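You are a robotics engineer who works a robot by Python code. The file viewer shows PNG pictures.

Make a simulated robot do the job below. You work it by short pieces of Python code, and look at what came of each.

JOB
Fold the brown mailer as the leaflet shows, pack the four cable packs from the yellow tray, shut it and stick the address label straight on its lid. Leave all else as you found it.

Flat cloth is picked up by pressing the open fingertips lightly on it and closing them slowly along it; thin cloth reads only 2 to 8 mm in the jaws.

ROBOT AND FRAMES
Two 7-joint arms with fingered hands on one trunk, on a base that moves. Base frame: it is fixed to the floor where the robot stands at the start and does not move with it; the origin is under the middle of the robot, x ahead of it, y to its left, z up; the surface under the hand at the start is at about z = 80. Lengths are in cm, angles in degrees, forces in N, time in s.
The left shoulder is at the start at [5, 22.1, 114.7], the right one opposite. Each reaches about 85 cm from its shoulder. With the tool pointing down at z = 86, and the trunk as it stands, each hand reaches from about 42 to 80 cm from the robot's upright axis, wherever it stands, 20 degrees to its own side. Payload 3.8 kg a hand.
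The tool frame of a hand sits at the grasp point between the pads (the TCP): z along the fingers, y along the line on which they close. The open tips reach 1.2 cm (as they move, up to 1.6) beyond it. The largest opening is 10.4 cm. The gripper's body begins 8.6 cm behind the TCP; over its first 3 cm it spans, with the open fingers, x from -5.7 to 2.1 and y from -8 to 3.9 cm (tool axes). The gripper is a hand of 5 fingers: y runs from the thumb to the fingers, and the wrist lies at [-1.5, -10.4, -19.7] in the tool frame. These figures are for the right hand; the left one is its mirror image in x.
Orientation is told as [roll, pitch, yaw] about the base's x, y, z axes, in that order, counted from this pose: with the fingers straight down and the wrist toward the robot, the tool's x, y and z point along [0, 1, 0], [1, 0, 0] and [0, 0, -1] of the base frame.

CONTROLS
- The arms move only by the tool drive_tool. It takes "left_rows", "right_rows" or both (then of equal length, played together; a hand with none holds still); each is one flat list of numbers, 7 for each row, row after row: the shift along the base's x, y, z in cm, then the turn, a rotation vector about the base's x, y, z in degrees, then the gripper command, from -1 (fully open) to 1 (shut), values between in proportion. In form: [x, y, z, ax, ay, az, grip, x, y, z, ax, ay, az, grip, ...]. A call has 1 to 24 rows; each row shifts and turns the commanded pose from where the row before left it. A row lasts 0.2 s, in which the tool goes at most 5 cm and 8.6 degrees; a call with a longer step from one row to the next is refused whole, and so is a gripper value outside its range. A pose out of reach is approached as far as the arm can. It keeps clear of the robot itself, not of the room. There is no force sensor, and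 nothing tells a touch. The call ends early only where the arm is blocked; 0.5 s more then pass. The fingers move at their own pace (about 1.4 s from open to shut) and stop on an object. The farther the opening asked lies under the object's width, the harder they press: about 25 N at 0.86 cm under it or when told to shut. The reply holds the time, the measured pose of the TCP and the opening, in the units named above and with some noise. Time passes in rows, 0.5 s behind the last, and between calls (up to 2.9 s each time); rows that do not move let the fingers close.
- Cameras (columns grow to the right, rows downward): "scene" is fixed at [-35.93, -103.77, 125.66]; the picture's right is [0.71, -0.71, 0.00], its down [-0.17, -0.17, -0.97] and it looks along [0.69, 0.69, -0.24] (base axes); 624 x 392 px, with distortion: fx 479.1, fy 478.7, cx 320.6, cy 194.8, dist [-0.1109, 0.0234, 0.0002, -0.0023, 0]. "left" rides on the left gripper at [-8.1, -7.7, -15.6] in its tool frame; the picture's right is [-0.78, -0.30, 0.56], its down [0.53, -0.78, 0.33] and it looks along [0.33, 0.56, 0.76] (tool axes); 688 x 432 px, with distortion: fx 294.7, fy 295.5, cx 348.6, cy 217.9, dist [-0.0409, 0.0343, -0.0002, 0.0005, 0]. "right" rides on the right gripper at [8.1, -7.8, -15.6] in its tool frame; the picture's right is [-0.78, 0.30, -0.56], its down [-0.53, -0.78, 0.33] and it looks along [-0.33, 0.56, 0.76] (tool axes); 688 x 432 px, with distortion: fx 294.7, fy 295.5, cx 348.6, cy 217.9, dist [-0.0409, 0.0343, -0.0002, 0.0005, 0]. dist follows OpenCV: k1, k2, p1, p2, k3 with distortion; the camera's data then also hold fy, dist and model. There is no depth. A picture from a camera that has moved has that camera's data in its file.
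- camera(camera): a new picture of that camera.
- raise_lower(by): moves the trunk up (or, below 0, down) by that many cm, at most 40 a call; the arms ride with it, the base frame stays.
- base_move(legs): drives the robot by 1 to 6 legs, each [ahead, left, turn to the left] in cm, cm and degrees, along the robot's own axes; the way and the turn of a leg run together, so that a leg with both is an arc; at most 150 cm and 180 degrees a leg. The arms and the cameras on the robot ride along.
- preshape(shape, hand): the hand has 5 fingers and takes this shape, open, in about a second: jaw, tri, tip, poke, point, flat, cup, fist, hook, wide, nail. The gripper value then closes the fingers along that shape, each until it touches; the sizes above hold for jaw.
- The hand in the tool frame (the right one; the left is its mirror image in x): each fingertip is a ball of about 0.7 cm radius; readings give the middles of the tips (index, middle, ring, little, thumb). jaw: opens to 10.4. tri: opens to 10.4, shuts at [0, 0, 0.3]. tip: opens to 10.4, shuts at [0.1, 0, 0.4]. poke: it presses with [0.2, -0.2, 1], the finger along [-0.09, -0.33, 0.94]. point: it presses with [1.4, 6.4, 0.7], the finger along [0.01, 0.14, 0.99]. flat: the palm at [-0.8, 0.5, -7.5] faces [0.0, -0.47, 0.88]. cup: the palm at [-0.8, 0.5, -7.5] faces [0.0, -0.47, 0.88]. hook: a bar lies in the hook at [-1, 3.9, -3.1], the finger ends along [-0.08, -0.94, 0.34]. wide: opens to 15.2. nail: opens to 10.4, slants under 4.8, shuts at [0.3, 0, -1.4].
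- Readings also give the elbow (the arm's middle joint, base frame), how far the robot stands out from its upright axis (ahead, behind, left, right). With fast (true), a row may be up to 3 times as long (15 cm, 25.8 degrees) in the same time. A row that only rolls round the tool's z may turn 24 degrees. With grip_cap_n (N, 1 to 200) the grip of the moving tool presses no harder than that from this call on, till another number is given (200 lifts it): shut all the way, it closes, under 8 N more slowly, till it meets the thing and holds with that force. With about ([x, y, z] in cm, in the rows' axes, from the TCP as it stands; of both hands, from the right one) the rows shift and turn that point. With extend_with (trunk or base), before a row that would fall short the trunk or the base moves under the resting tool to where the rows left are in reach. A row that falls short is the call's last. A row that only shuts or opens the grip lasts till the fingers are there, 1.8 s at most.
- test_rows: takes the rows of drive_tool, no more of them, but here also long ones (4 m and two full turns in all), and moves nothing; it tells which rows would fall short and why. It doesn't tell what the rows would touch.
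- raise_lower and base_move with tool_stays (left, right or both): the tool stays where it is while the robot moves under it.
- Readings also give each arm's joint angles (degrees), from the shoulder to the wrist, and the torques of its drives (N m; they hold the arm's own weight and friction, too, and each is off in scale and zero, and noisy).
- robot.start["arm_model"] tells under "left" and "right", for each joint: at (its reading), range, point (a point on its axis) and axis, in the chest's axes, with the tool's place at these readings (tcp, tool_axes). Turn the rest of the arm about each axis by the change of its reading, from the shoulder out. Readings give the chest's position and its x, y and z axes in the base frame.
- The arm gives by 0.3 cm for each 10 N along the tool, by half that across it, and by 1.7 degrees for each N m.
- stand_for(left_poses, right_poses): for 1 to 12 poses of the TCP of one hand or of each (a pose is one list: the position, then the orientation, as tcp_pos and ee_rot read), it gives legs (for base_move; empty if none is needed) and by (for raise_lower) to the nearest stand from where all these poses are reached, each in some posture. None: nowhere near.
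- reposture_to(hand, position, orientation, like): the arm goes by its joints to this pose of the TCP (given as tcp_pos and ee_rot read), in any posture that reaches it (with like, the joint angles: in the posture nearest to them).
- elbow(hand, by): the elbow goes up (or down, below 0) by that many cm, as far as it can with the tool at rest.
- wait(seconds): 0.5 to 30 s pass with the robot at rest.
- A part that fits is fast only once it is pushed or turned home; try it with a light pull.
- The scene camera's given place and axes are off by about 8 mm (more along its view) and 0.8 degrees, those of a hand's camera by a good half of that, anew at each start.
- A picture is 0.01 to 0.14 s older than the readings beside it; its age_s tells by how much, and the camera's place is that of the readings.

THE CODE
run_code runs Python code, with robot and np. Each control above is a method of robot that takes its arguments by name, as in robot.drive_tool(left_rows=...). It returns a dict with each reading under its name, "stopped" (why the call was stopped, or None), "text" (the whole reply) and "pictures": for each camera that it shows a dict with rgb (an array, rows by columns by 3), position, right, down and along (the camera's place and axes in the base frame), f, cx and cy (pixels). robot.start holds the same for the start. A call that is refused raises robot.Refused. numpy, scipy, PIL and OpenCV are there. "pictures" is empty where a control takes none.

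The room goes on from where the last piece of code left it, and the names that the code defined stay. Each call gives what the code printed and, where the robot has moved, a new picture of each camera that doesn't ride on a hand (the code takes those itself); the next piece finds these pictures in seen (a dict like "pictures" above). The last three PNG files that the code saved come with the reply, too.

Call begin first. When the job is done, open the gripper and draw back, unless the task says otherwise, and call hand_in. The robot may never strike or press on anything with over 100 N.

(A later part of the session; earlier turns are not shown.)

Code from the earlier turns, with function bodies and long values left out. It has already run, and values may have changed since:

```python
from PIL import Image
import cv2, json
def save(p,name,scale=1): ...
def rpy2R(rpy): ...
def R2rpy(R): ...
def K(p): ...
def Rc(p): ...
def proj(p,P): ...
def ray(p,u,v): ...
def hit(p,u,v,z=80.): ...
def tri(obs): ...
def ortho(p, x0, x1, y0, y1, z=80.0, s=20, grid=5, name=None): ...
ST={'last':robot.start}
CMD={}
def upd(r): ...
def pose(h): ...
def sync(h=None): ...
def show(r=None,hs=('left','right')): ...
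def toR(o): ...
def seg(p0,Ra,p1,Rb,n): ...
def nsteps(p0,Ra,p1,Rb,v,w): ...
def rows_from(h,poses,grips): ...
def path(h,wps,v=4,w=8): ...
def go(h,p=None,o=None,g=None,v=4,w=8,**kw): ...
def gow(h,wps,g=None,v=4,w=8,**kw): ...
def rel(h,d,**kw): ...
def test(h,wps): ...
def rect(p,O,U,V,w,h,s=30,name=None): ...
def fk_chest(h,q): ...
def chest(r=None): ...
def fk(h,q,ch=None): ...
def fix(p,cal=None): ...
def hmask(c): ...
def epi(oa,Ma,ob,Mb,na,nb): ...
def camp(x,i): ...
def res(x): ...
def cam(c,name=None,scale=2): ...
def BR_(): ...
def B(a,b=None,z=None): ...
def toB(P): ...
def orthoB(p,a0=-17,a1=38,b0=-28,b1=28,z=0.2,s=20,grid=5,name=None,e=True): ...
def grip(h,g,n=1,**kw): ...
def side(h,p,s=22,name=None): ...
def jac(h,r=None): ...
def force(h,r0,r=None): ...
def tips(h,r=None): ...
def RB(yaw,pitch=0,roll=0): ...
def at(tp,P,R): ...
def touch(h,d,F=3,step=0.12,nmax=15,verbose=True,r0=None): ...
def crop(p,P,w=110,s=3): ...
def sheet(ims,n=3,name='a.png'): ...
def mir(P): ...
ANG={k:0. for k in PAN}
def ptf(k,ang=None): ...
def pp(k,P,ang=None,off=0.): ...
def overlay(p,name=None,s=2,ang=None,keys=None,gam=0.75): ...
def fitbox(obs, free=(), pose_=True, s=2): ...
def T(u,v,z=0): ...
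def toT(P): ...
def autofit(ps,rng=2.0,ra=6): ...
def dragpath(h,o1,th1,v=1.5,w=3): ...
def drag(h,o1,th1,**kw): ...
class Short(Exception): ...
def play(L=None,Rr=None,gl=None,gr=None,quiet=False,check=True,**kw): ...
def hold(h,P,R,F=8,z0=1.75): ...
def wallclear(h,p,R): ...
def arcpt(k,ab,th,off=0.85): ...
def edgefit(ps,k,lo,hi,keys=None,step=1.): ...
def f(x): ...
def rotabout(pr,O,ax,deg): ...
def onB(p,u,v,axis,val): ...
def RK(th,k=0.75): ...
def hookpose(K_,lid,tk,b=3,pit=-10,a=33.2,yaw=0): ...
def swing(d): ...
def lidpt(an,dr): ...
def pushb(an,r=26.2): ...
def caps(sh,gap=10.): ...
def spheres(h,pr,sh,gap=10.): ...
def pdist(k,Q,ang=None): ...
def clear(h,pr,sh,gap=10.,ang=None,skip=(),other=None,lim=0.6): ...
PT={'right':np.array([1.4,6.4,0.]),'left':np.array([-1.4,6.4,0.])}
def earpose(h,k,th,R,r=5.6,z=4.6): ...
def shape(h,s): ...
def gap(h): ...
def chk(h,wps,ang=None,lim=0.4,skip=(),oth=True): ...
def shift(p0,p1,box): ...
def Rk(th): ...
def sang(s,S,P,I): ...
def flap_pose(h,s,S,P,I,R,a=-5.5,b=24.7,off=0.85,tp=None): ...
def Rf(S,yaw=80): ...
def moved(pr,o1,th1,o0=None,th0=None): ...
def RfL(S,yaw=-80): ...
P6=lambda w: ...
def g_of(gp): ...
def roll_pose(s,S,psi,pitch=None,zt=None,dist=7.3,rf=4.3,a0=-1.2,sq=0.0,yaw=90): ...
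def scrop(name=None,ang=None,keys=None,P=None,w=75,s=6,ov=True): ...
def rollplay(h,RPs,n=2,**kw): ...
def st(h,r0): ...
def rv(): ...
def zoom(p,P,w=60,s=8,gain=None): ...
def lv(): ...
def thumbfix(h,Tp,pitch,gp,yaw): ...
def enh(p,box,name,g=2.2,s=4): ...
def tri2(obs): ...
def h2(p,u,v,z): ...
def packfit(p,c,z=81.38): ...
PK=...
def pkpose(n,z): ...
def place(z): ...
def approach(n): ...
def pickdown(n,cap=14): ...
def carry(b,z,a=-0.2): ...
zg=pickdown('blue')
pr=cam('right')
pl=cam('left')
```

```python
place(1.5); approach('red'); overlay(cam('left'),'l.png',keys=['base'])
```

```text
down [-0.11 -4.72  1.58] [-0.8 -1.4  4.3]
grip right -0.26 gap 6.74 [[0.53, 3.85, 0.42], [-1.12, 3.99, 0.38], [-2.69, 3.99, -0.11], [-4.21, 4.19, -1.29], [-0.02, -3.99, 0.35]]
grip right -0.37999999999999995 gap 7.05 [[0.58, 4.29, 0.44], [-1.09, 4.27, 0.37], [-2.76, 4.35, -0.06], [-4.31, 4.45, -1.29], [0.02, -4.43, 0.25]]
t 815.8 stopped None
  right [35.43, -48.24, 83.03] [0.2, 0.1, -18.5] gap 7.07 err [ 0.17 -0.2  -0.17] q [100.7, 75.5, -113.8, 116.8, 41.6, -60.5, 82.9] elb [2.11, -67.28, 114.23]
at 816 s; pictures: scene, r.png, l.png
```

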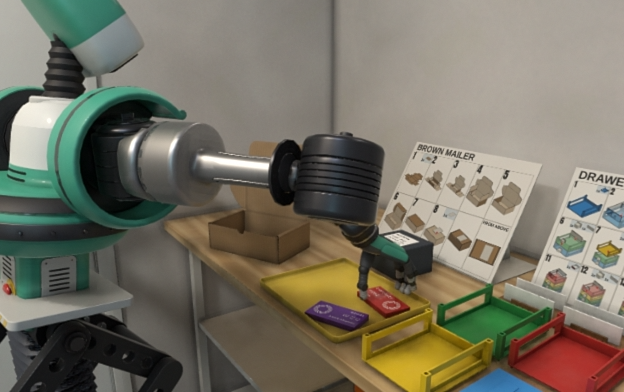

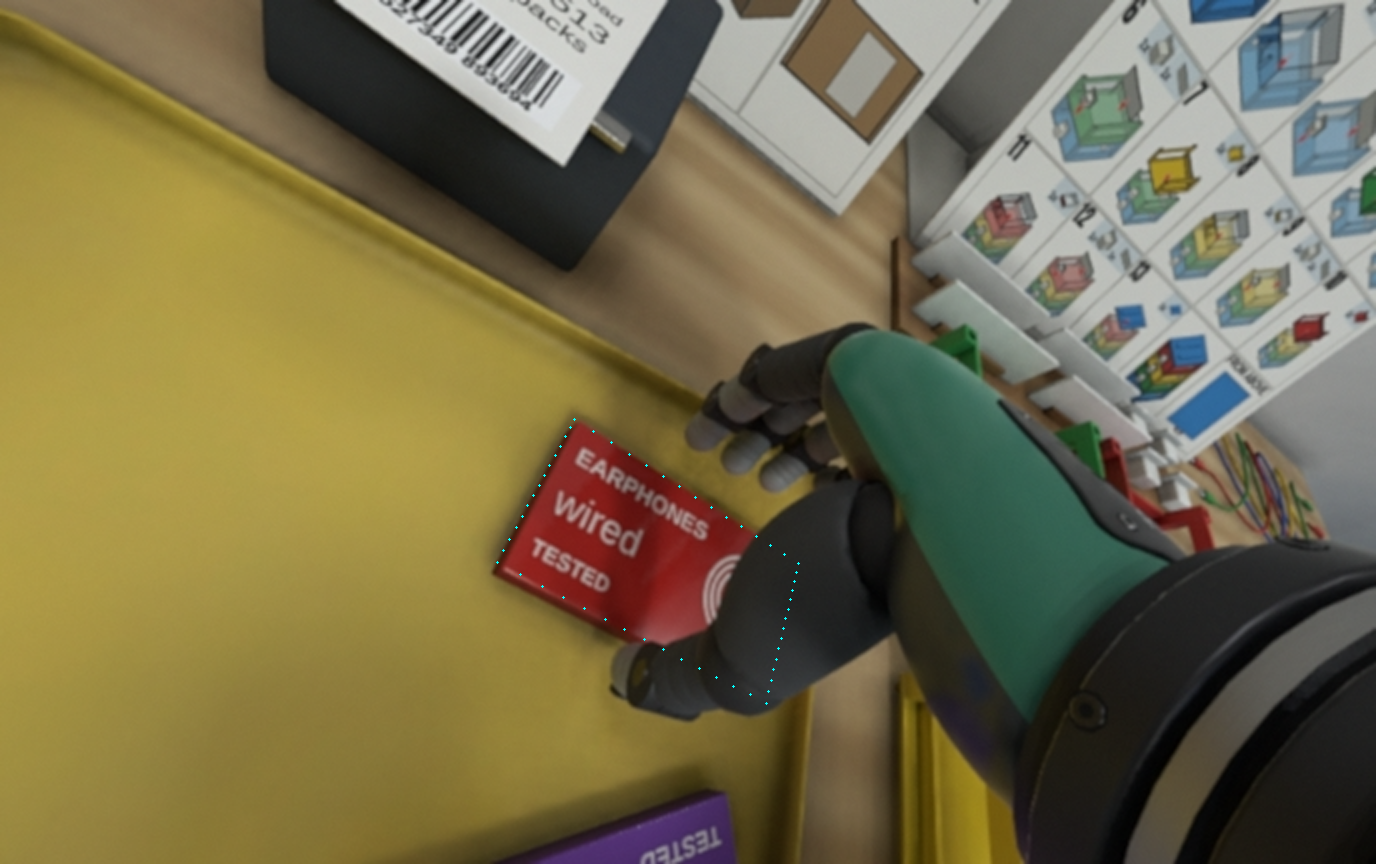

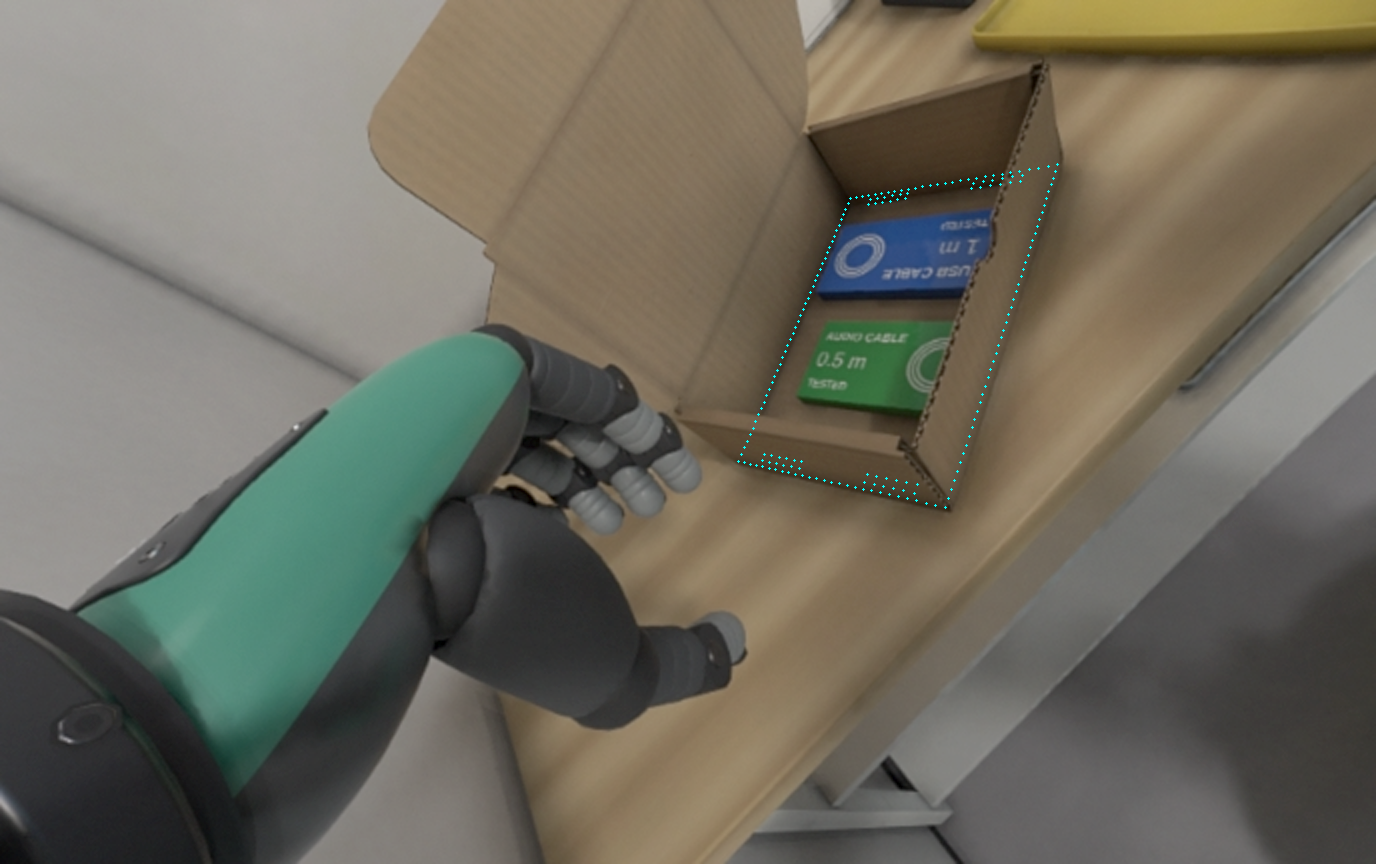

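```python
zg=pickdown('red'); carry(3.3,4.2); overlay(cam('left'),'a.png',keys=['base'])
place(2.55); approach('purple'); overlay(cam('left'),'l.png',keys=['base'])
```

```text
z 81.77 [35.46, -48.23, 81.72] [-2.  -0.4  2.5] [81.28 81.35 81.78 81.47]
grip right 0.18181818181818174 gap 5.08 [[0.55, 3.29, 0.39], [-1.08, 3.29, 0.37], [-2.79, 3.35, 0.02], [-4.18, 2.88, -1.22], [0.09, -3.38, 0.27]]
gap 5.01
  clear right {}
t 828.3 stopped None
  right [36.55, -1.46, 83.93] [0.2, 0.1, 105.4] gap 4.97 err [-0.04 -0.15 -0.27] q [88.2, -2.4, -94.5, 41.9, 120.7, -61.7, -67.0] elb [17.65, -34.28, 109.46]
down [-0.32  3.1   2.82] [ 0.6 -0.1  3.2]
grip right -0.26 gap 6.59 [[0.59, 4.02, 0.33], [-1.11, 4.1, 0.43], [-2.68, 4.07, 0.08], [-4.32, 4.21, -1.22], [-0.01, -4.12, 0.22]]
grip right -0.37999999999999995 gap 7.07 [[0.65, 4.26, 0.43], [-1.17, 4.2, 0.42], [-2.71, 4.3, -0.06], [-4.15, 4.46, -1.3], [0.02, -4.48, 0.3]]
t 837.8 stopped None
  right [23.94, -46.16, 83.23] [0.1, -0.2, 12.9] gap 7.1 err [ 0.17 -0.31  0.03] q [96.8, 100.1, -113.7, 137.1, 43.8, -43.6, 47.0] elb [-10.08, -69.92, 113.33]
at 838 s; pictures: scene, a.png, r.png, l.png
```

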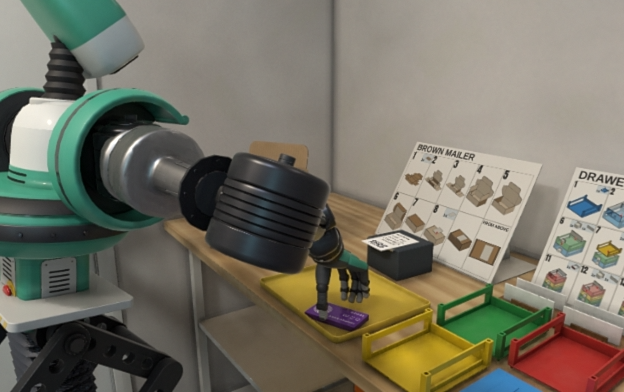

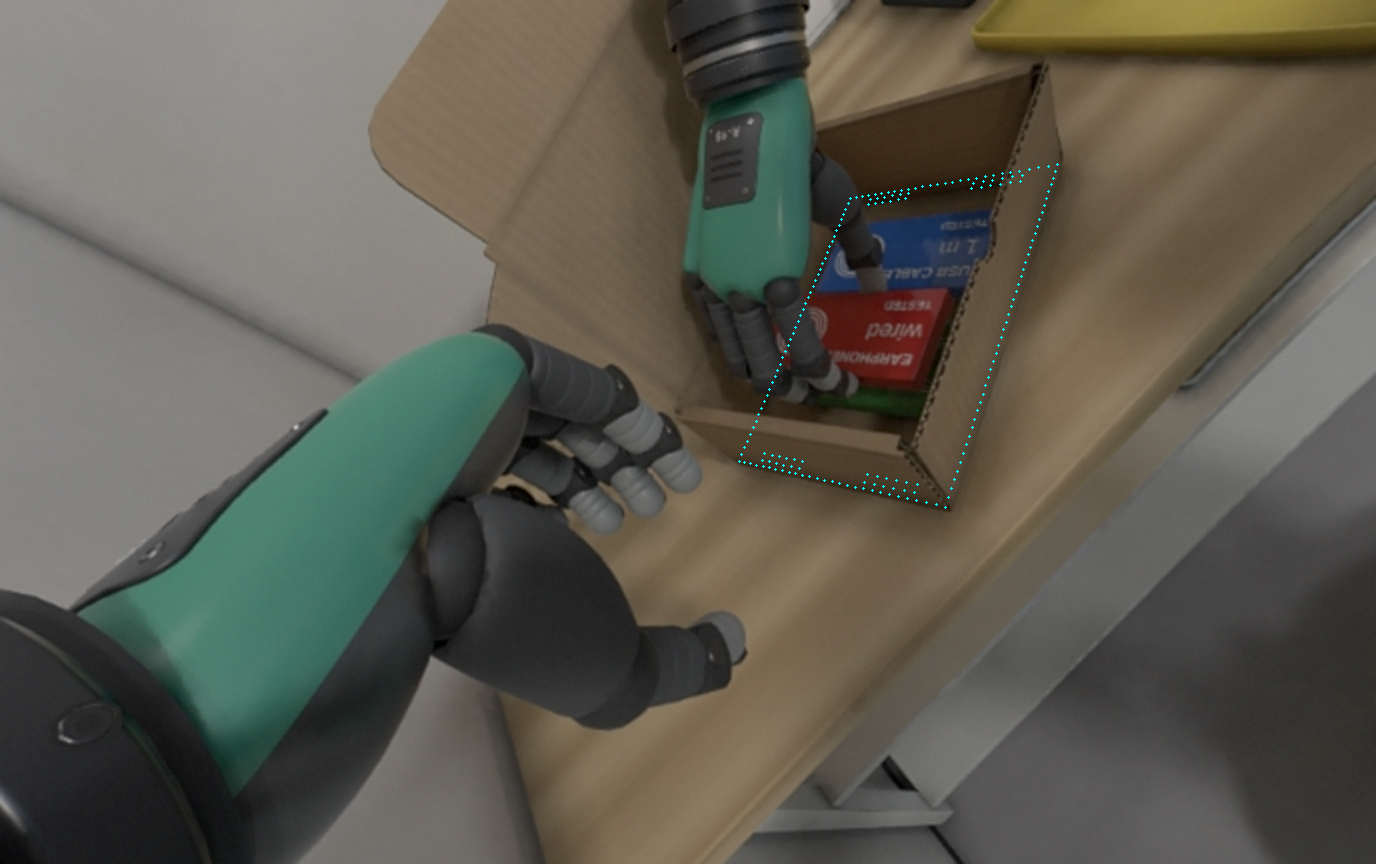

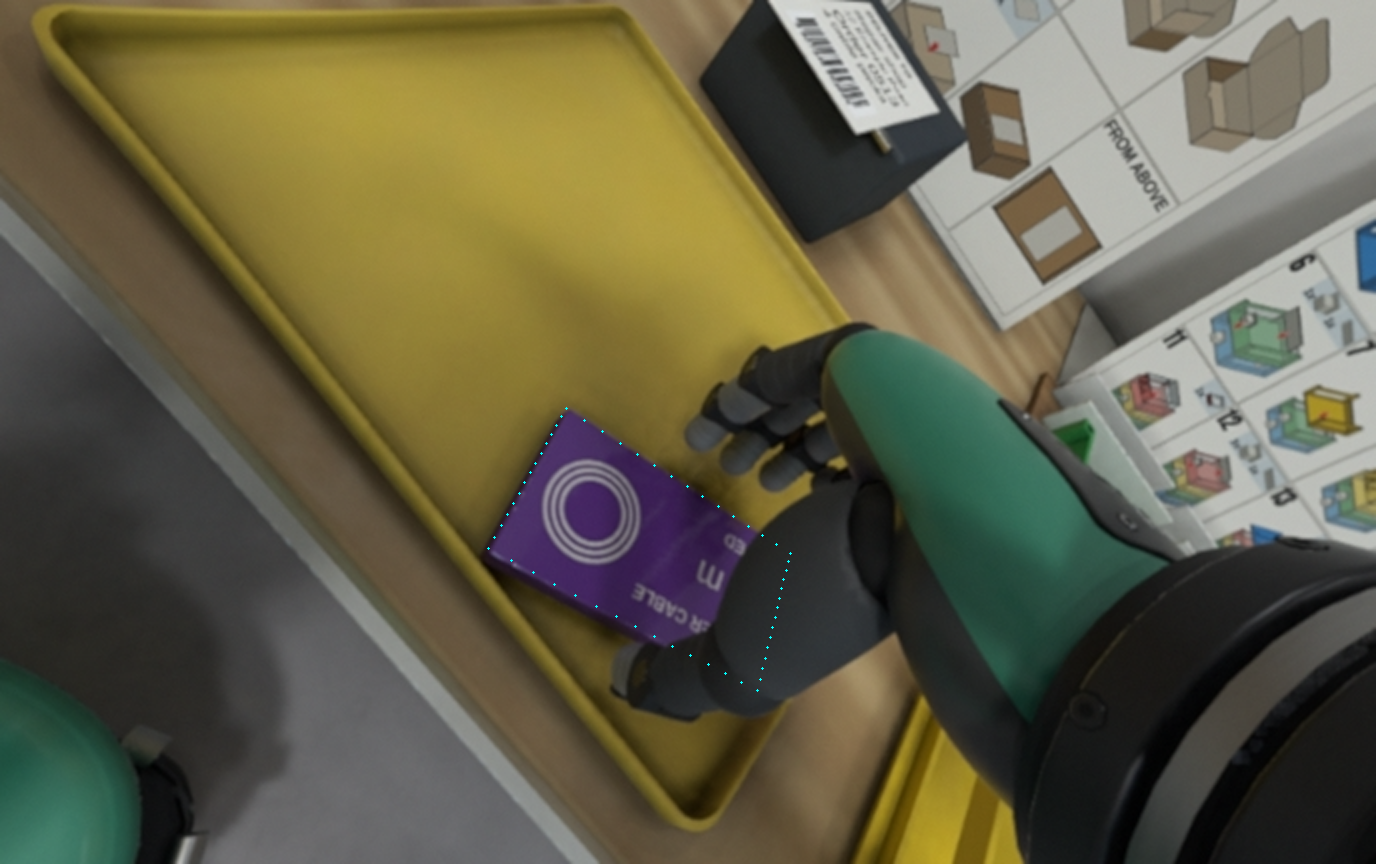

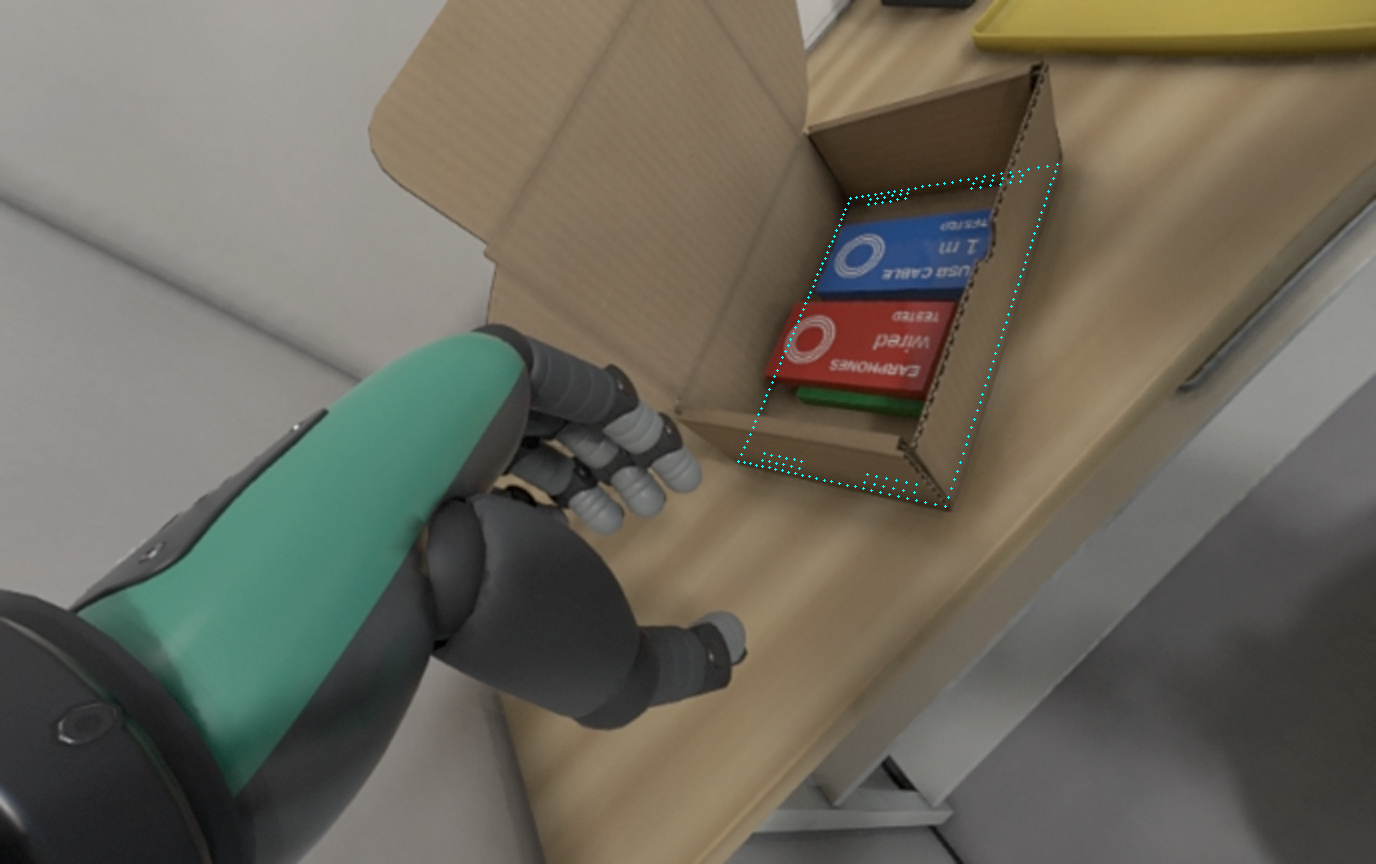

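```python
PK['purple']=((24.05,-46.45),12.8)
zg=pickdown('purple'); carry(-4.6,4.3); overlay(cam('left'),'a.png',keys=['base'])
place(2.6)
pl=cam('left'); overlay(pl,'l.png',keys=['base']); pr=cam('right'); overlay(pr,'r.png',keys=['base'])
```

```text
z 81.51 [23.94, -46.05, 81.43] [-0.2 -0.5  2.7] [81.02 81.19 81.51 81.11]
grip right 0.18181818181818174 gap 5.19 [[0.59, 3.4, 0.31], [-1.05, 3.44, 0.42], [-2.83, 3.4, -0.01], [-4.19, 3.12, -1.17], [0.01, -3.24, 0.25]]
gap 5.1
  clear right {}
t 850.3 stopped None
  right [38.79, -9.15, 84.09] [-0.1, -0.4, 105.7] gap 5.07 err [ 0.07 -0.23 -0.21] q [87.8, 10.6, -91.0, 52.0, 118.6, -64.3, -69.3] elb [18.69, -40.73, 108.92]
down [-0.17 -4.79  2.61] [0.6 0.1 4.2]
grip right -0.26 gap 6.87 [[0.57, 3.99, 0.41], [-1.16, 4.39, 0.4], [-2.77, 3.98, 0.0], [-4.23, 4.15, -1.19], [0.03, -4.08, 0.28]]
at 856 s; pictures: scene, a.png, l.png, r.png
```

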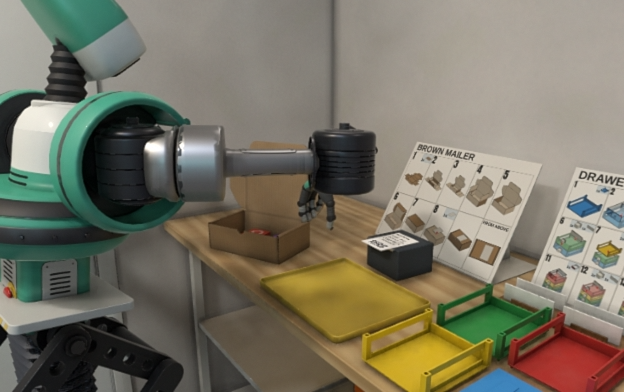

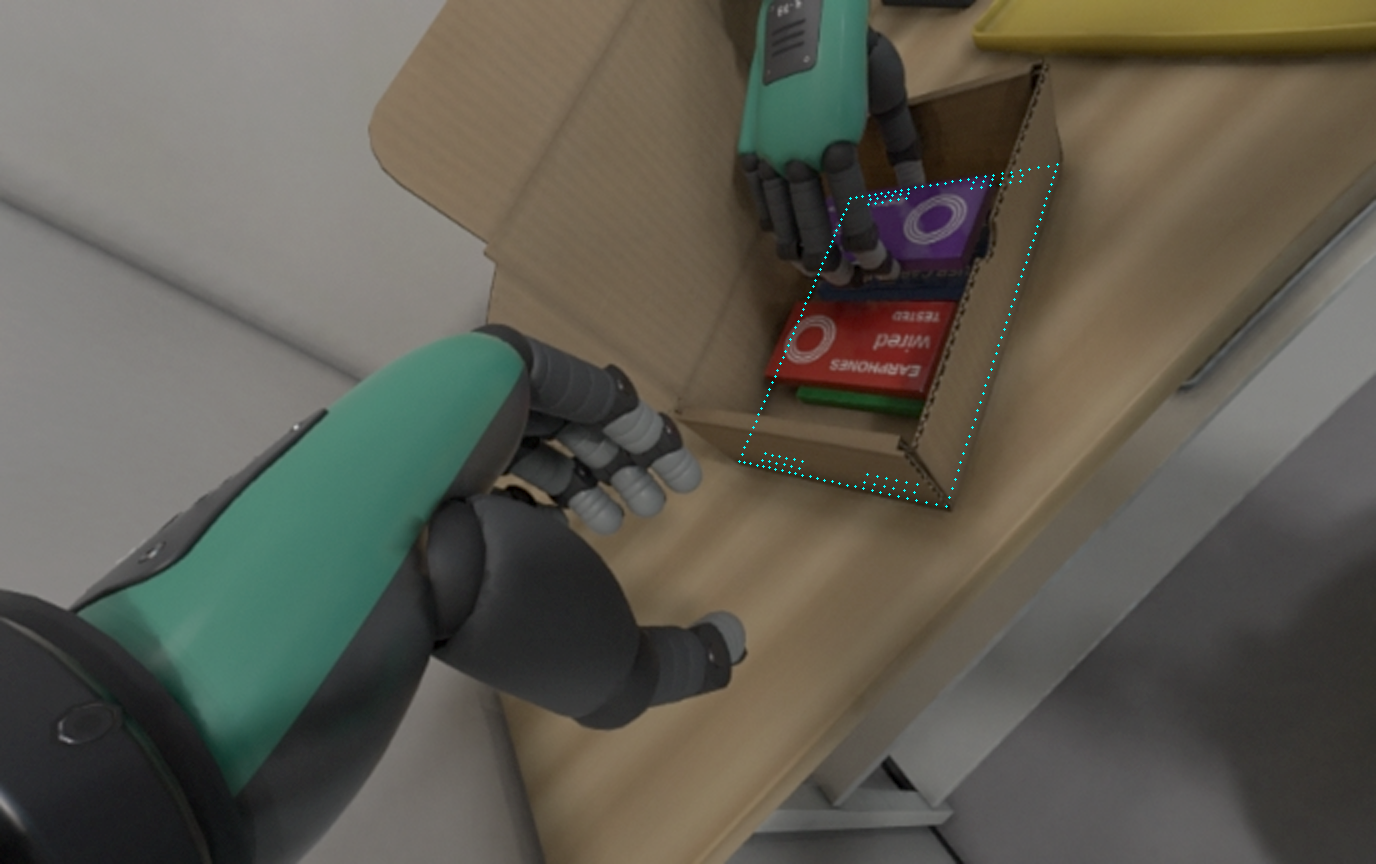

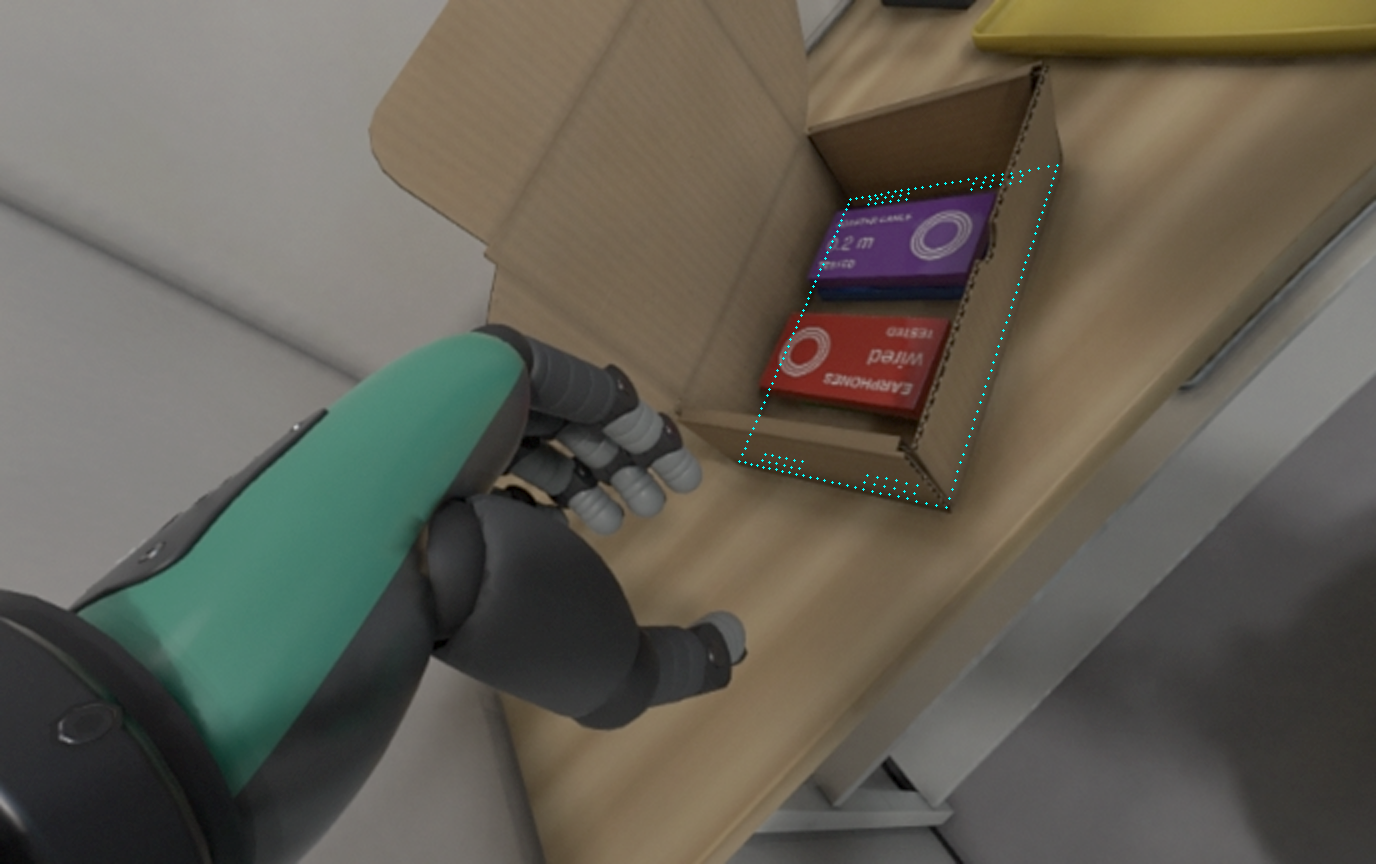

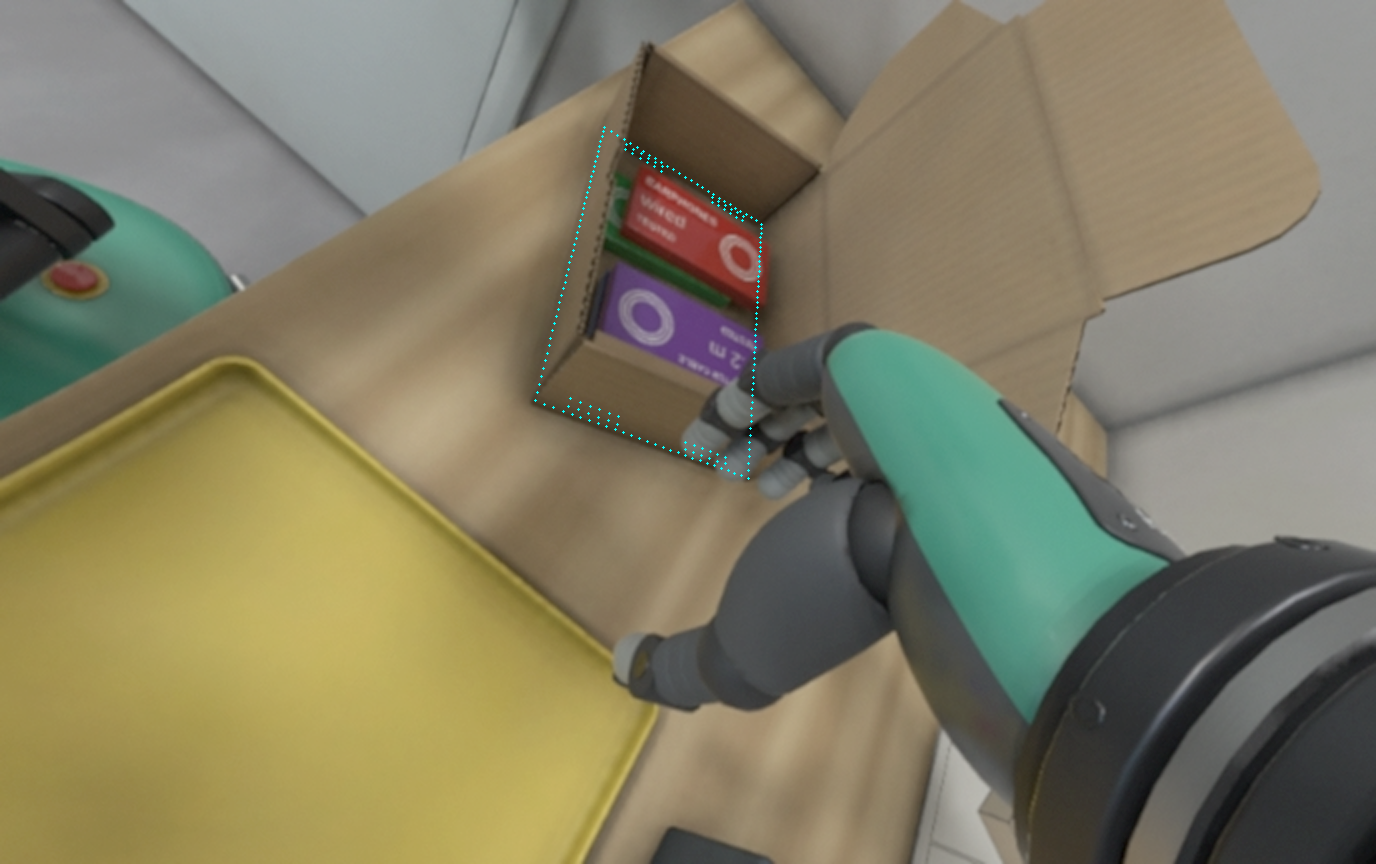

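```python
ANG.update(F=86,K=89,lid=-4,tuck=-10)
def dustpose(h,k,th,R,r=5.3,al=24.2):
    sb=1 if k=='DL' else -1
    return at(PT[h],arcpt(k,(al,sb*(10.2+r)),th),R),R
def tuckpinch(b,pitch=-8,al=29.6,yaw=0):
    R=RB(yaw,pitch); return at(np.array([0,0,0.35]),B(pp('tuck',(al,b))[0]),R),R
HP=tuckpinch(-3.0)
print(clear('right',HP,'jaw',3,lim=0.8))
for yaw,pit in ((-60,0),(-75,-10),(-60,-25),(-85,-30)):
    R=RB(yaw,pit); out={}
    for t in (-12,0,20,40,60,80,100,115,128):
        a=dict(ANG); a['DL']=max(t,0)
        for kk,v in clear('left',dustpose('left','DL',t,R),'point',10,a,other=(HP,'jaw',0.3),lim=0.5).items():
            if kk not in out or v<out[kk][0]: out[kk]=(v,t)
    ws=[dustpose('left','DL',t,R) for t in (-12,0,30,60,90,128)]
    print(yaw,pit,out,test('left',[(ws[0][0]+[-5,3,6],R)]+ws).split('\n')[0][:200])
print(test('right',[(B(-4,-16,24),RB(40)),(HP[0]+[0,0,8],HP[1]),HP]).split('\n')[0])
```

```text
{'fing/tuck': 0.5}
-60 0 {'idx/DL': (-0.2, 0)} every row is in reach
-75 -10 {'WALL/j6': (-0.7, -12), 'idx/DL': (-0.2, 0)} every row is in reach
-60 -25 {'idx/DL': (-0.6, 0), 'WALL/j6': (0.5, -12)} every row is in reach
-85 -30 {'WALL/j6': (-6.1, -12), 'idx/DL': (-0.1, 0)} every row is in reach
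every row is in reach
at 856 s; pictures: scene
```

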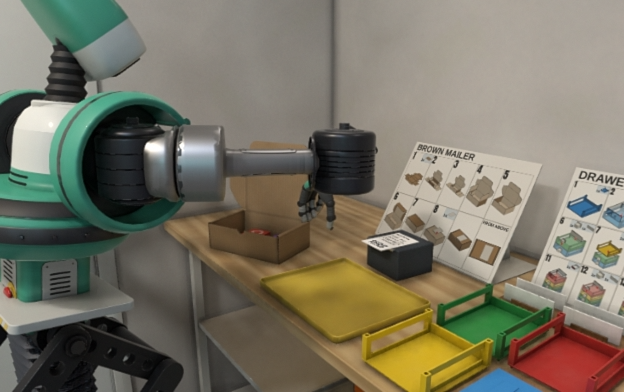

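```python
grip('right',0.2,grip_cap_n=200)
top=(B(pp('tuck',(36.5,-3.0))[0])+[0,0,1],RB(0,0))
w=[(B(-3,-16,24),RB(45)),(B(3,-5,32),RB(5,0)),top,HP]
o=chk('right',w); print(test('right',w).split('\n')[0]); assert min(o.values(),default=1)>0
gow('right',w[:-1],v=3.5); overlay(cam('right'),'a.png',keys=['lid','tuck','DL','DR'])
gow('right',w[-1:],v=2); overlay(cam('right'),'r.png',keys=['lid','tuck','DL','DR','base']); overlay(cam('scene'),'s.png',keys=['lid','tuck','DL','DR'])
```

```text
grip right 0.2 gap 4.01 [[0.65, 2.71, 0.46], [-1.09, 2.8, 0.39], [-2.82, 2.92, 0.0], [-4.17, 3.1, -1.16], [-0.02, -2.89, 0.37]]
  clear right {}
every row is in reach
t 860.4 stopped None
  right [48.63, -4.57, 109.86] [0.1, 0.3, 15.4] gap 4.08 err [-0.11 -0.13 -0.3 ] q [119.3, -7.2, -101.4, 38.1, 92.3, -67.8, 37.3] elb [16.55, -31.91, 123.75]
t 861.7 stopped None
  right [46.94, -5.1, 102.73] [-0.2, -8.1, 15.6] gap 4.08 err [-0.04 -0.16 -0.11] q [115.6, 6.3, -103.9, 68.8, 71.7, -58.8, 61.6] elb [17.89, -38.23, 122.19]
at 862 s; pictures: scene, a.png, r.png, s.png
```

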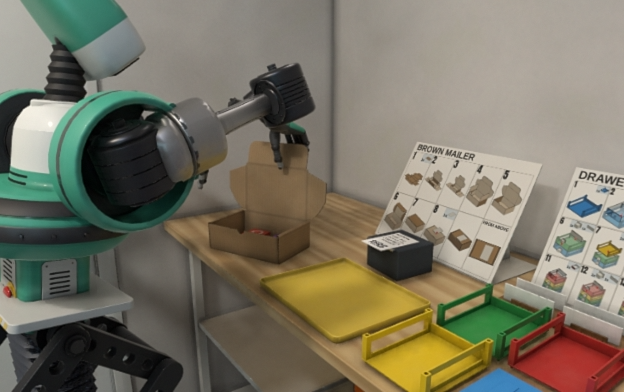

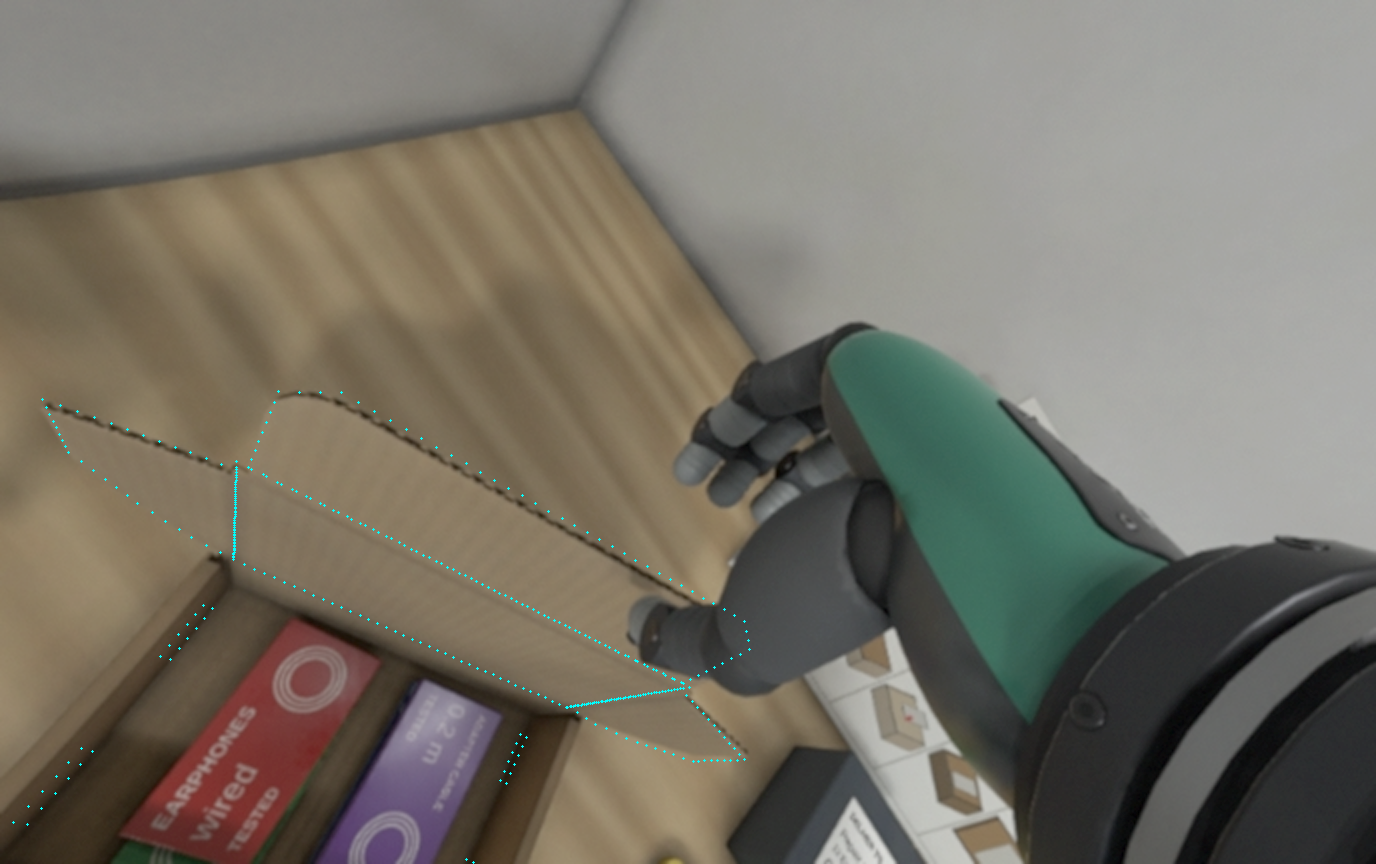

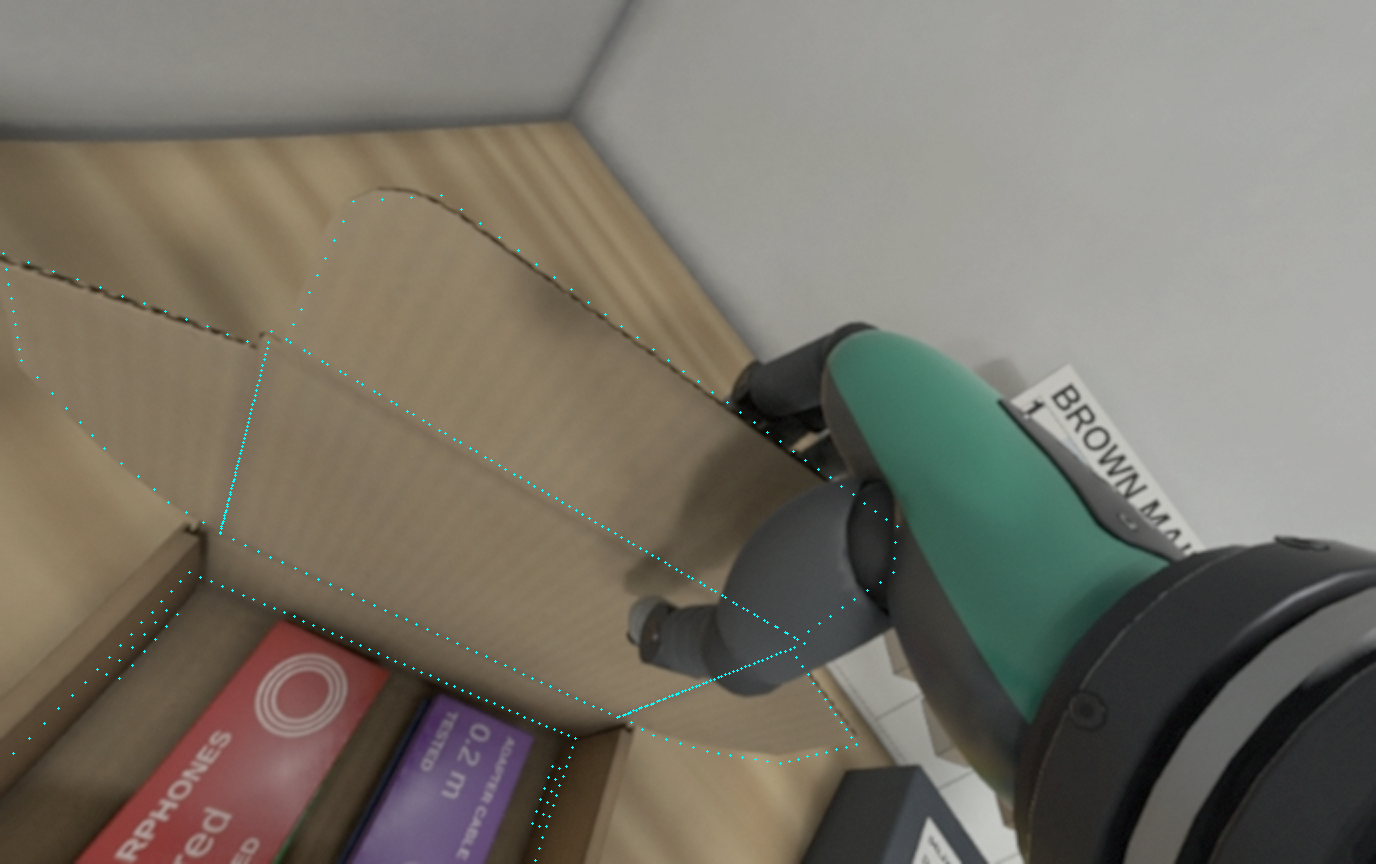

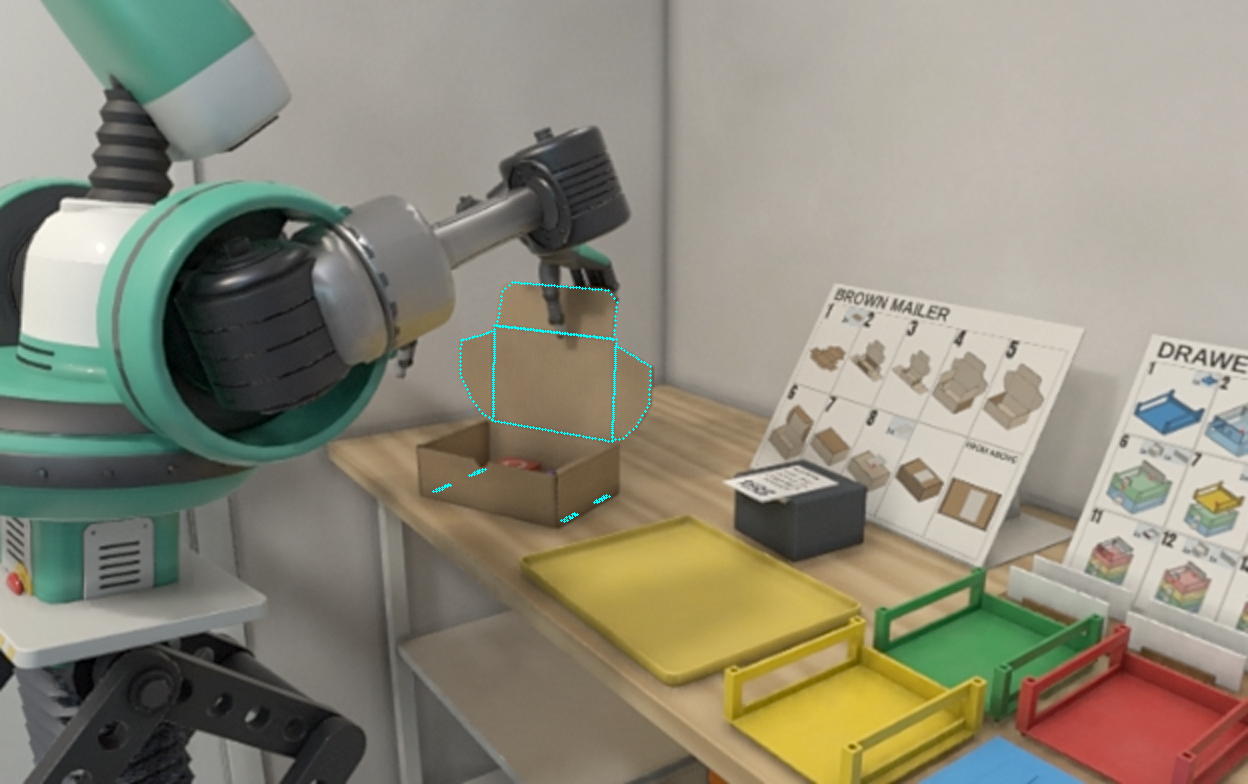

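```python
ANG.update(lid=-2,tuck=-6)
HP=tuckpinch(-3.0,yaw=5); go('right',*HP,v=1,quiet=True)
grip('right',1.0); r0=ST['last']
touch('right',[0,0,-1],F=10,step=0.15,nmax=8,verbose=False,r0=r0); print((force('right',r0)@BR_()).round(1),toB(CMD['right'][0]).round(2),toB(tips('right'))[[0,1,2,4]].round(2))
pr=cam('right'); pl=cam('left'); overlay(pr,'r.png',keys=['lid','tuck','DL','DR','base']); overlay(pl,'l.png',keys=['lid','tuck','DL','DR','base','F'])
```

```text
grip right 1.0 gap 0.0 [[0.49, 0.38, 0.42], [-1.11, 0.29, 0.25], [-2.81, 0.13, 0.11], [-4.26, 0.21, -1.23], [0.12, -0.78, 0.16]]
[ 0.7 -0.2 10. ] [ 8.19 -3.   22.16] [[ 8.57 -2.74 22.43]
 [ 8.58 -4.46 22.55]
 [ 8.48 -6.15 22.75]
 [ 7.4  -3.33 22.49]]
at 867 s; pictures: scene, r.png, l.png
```

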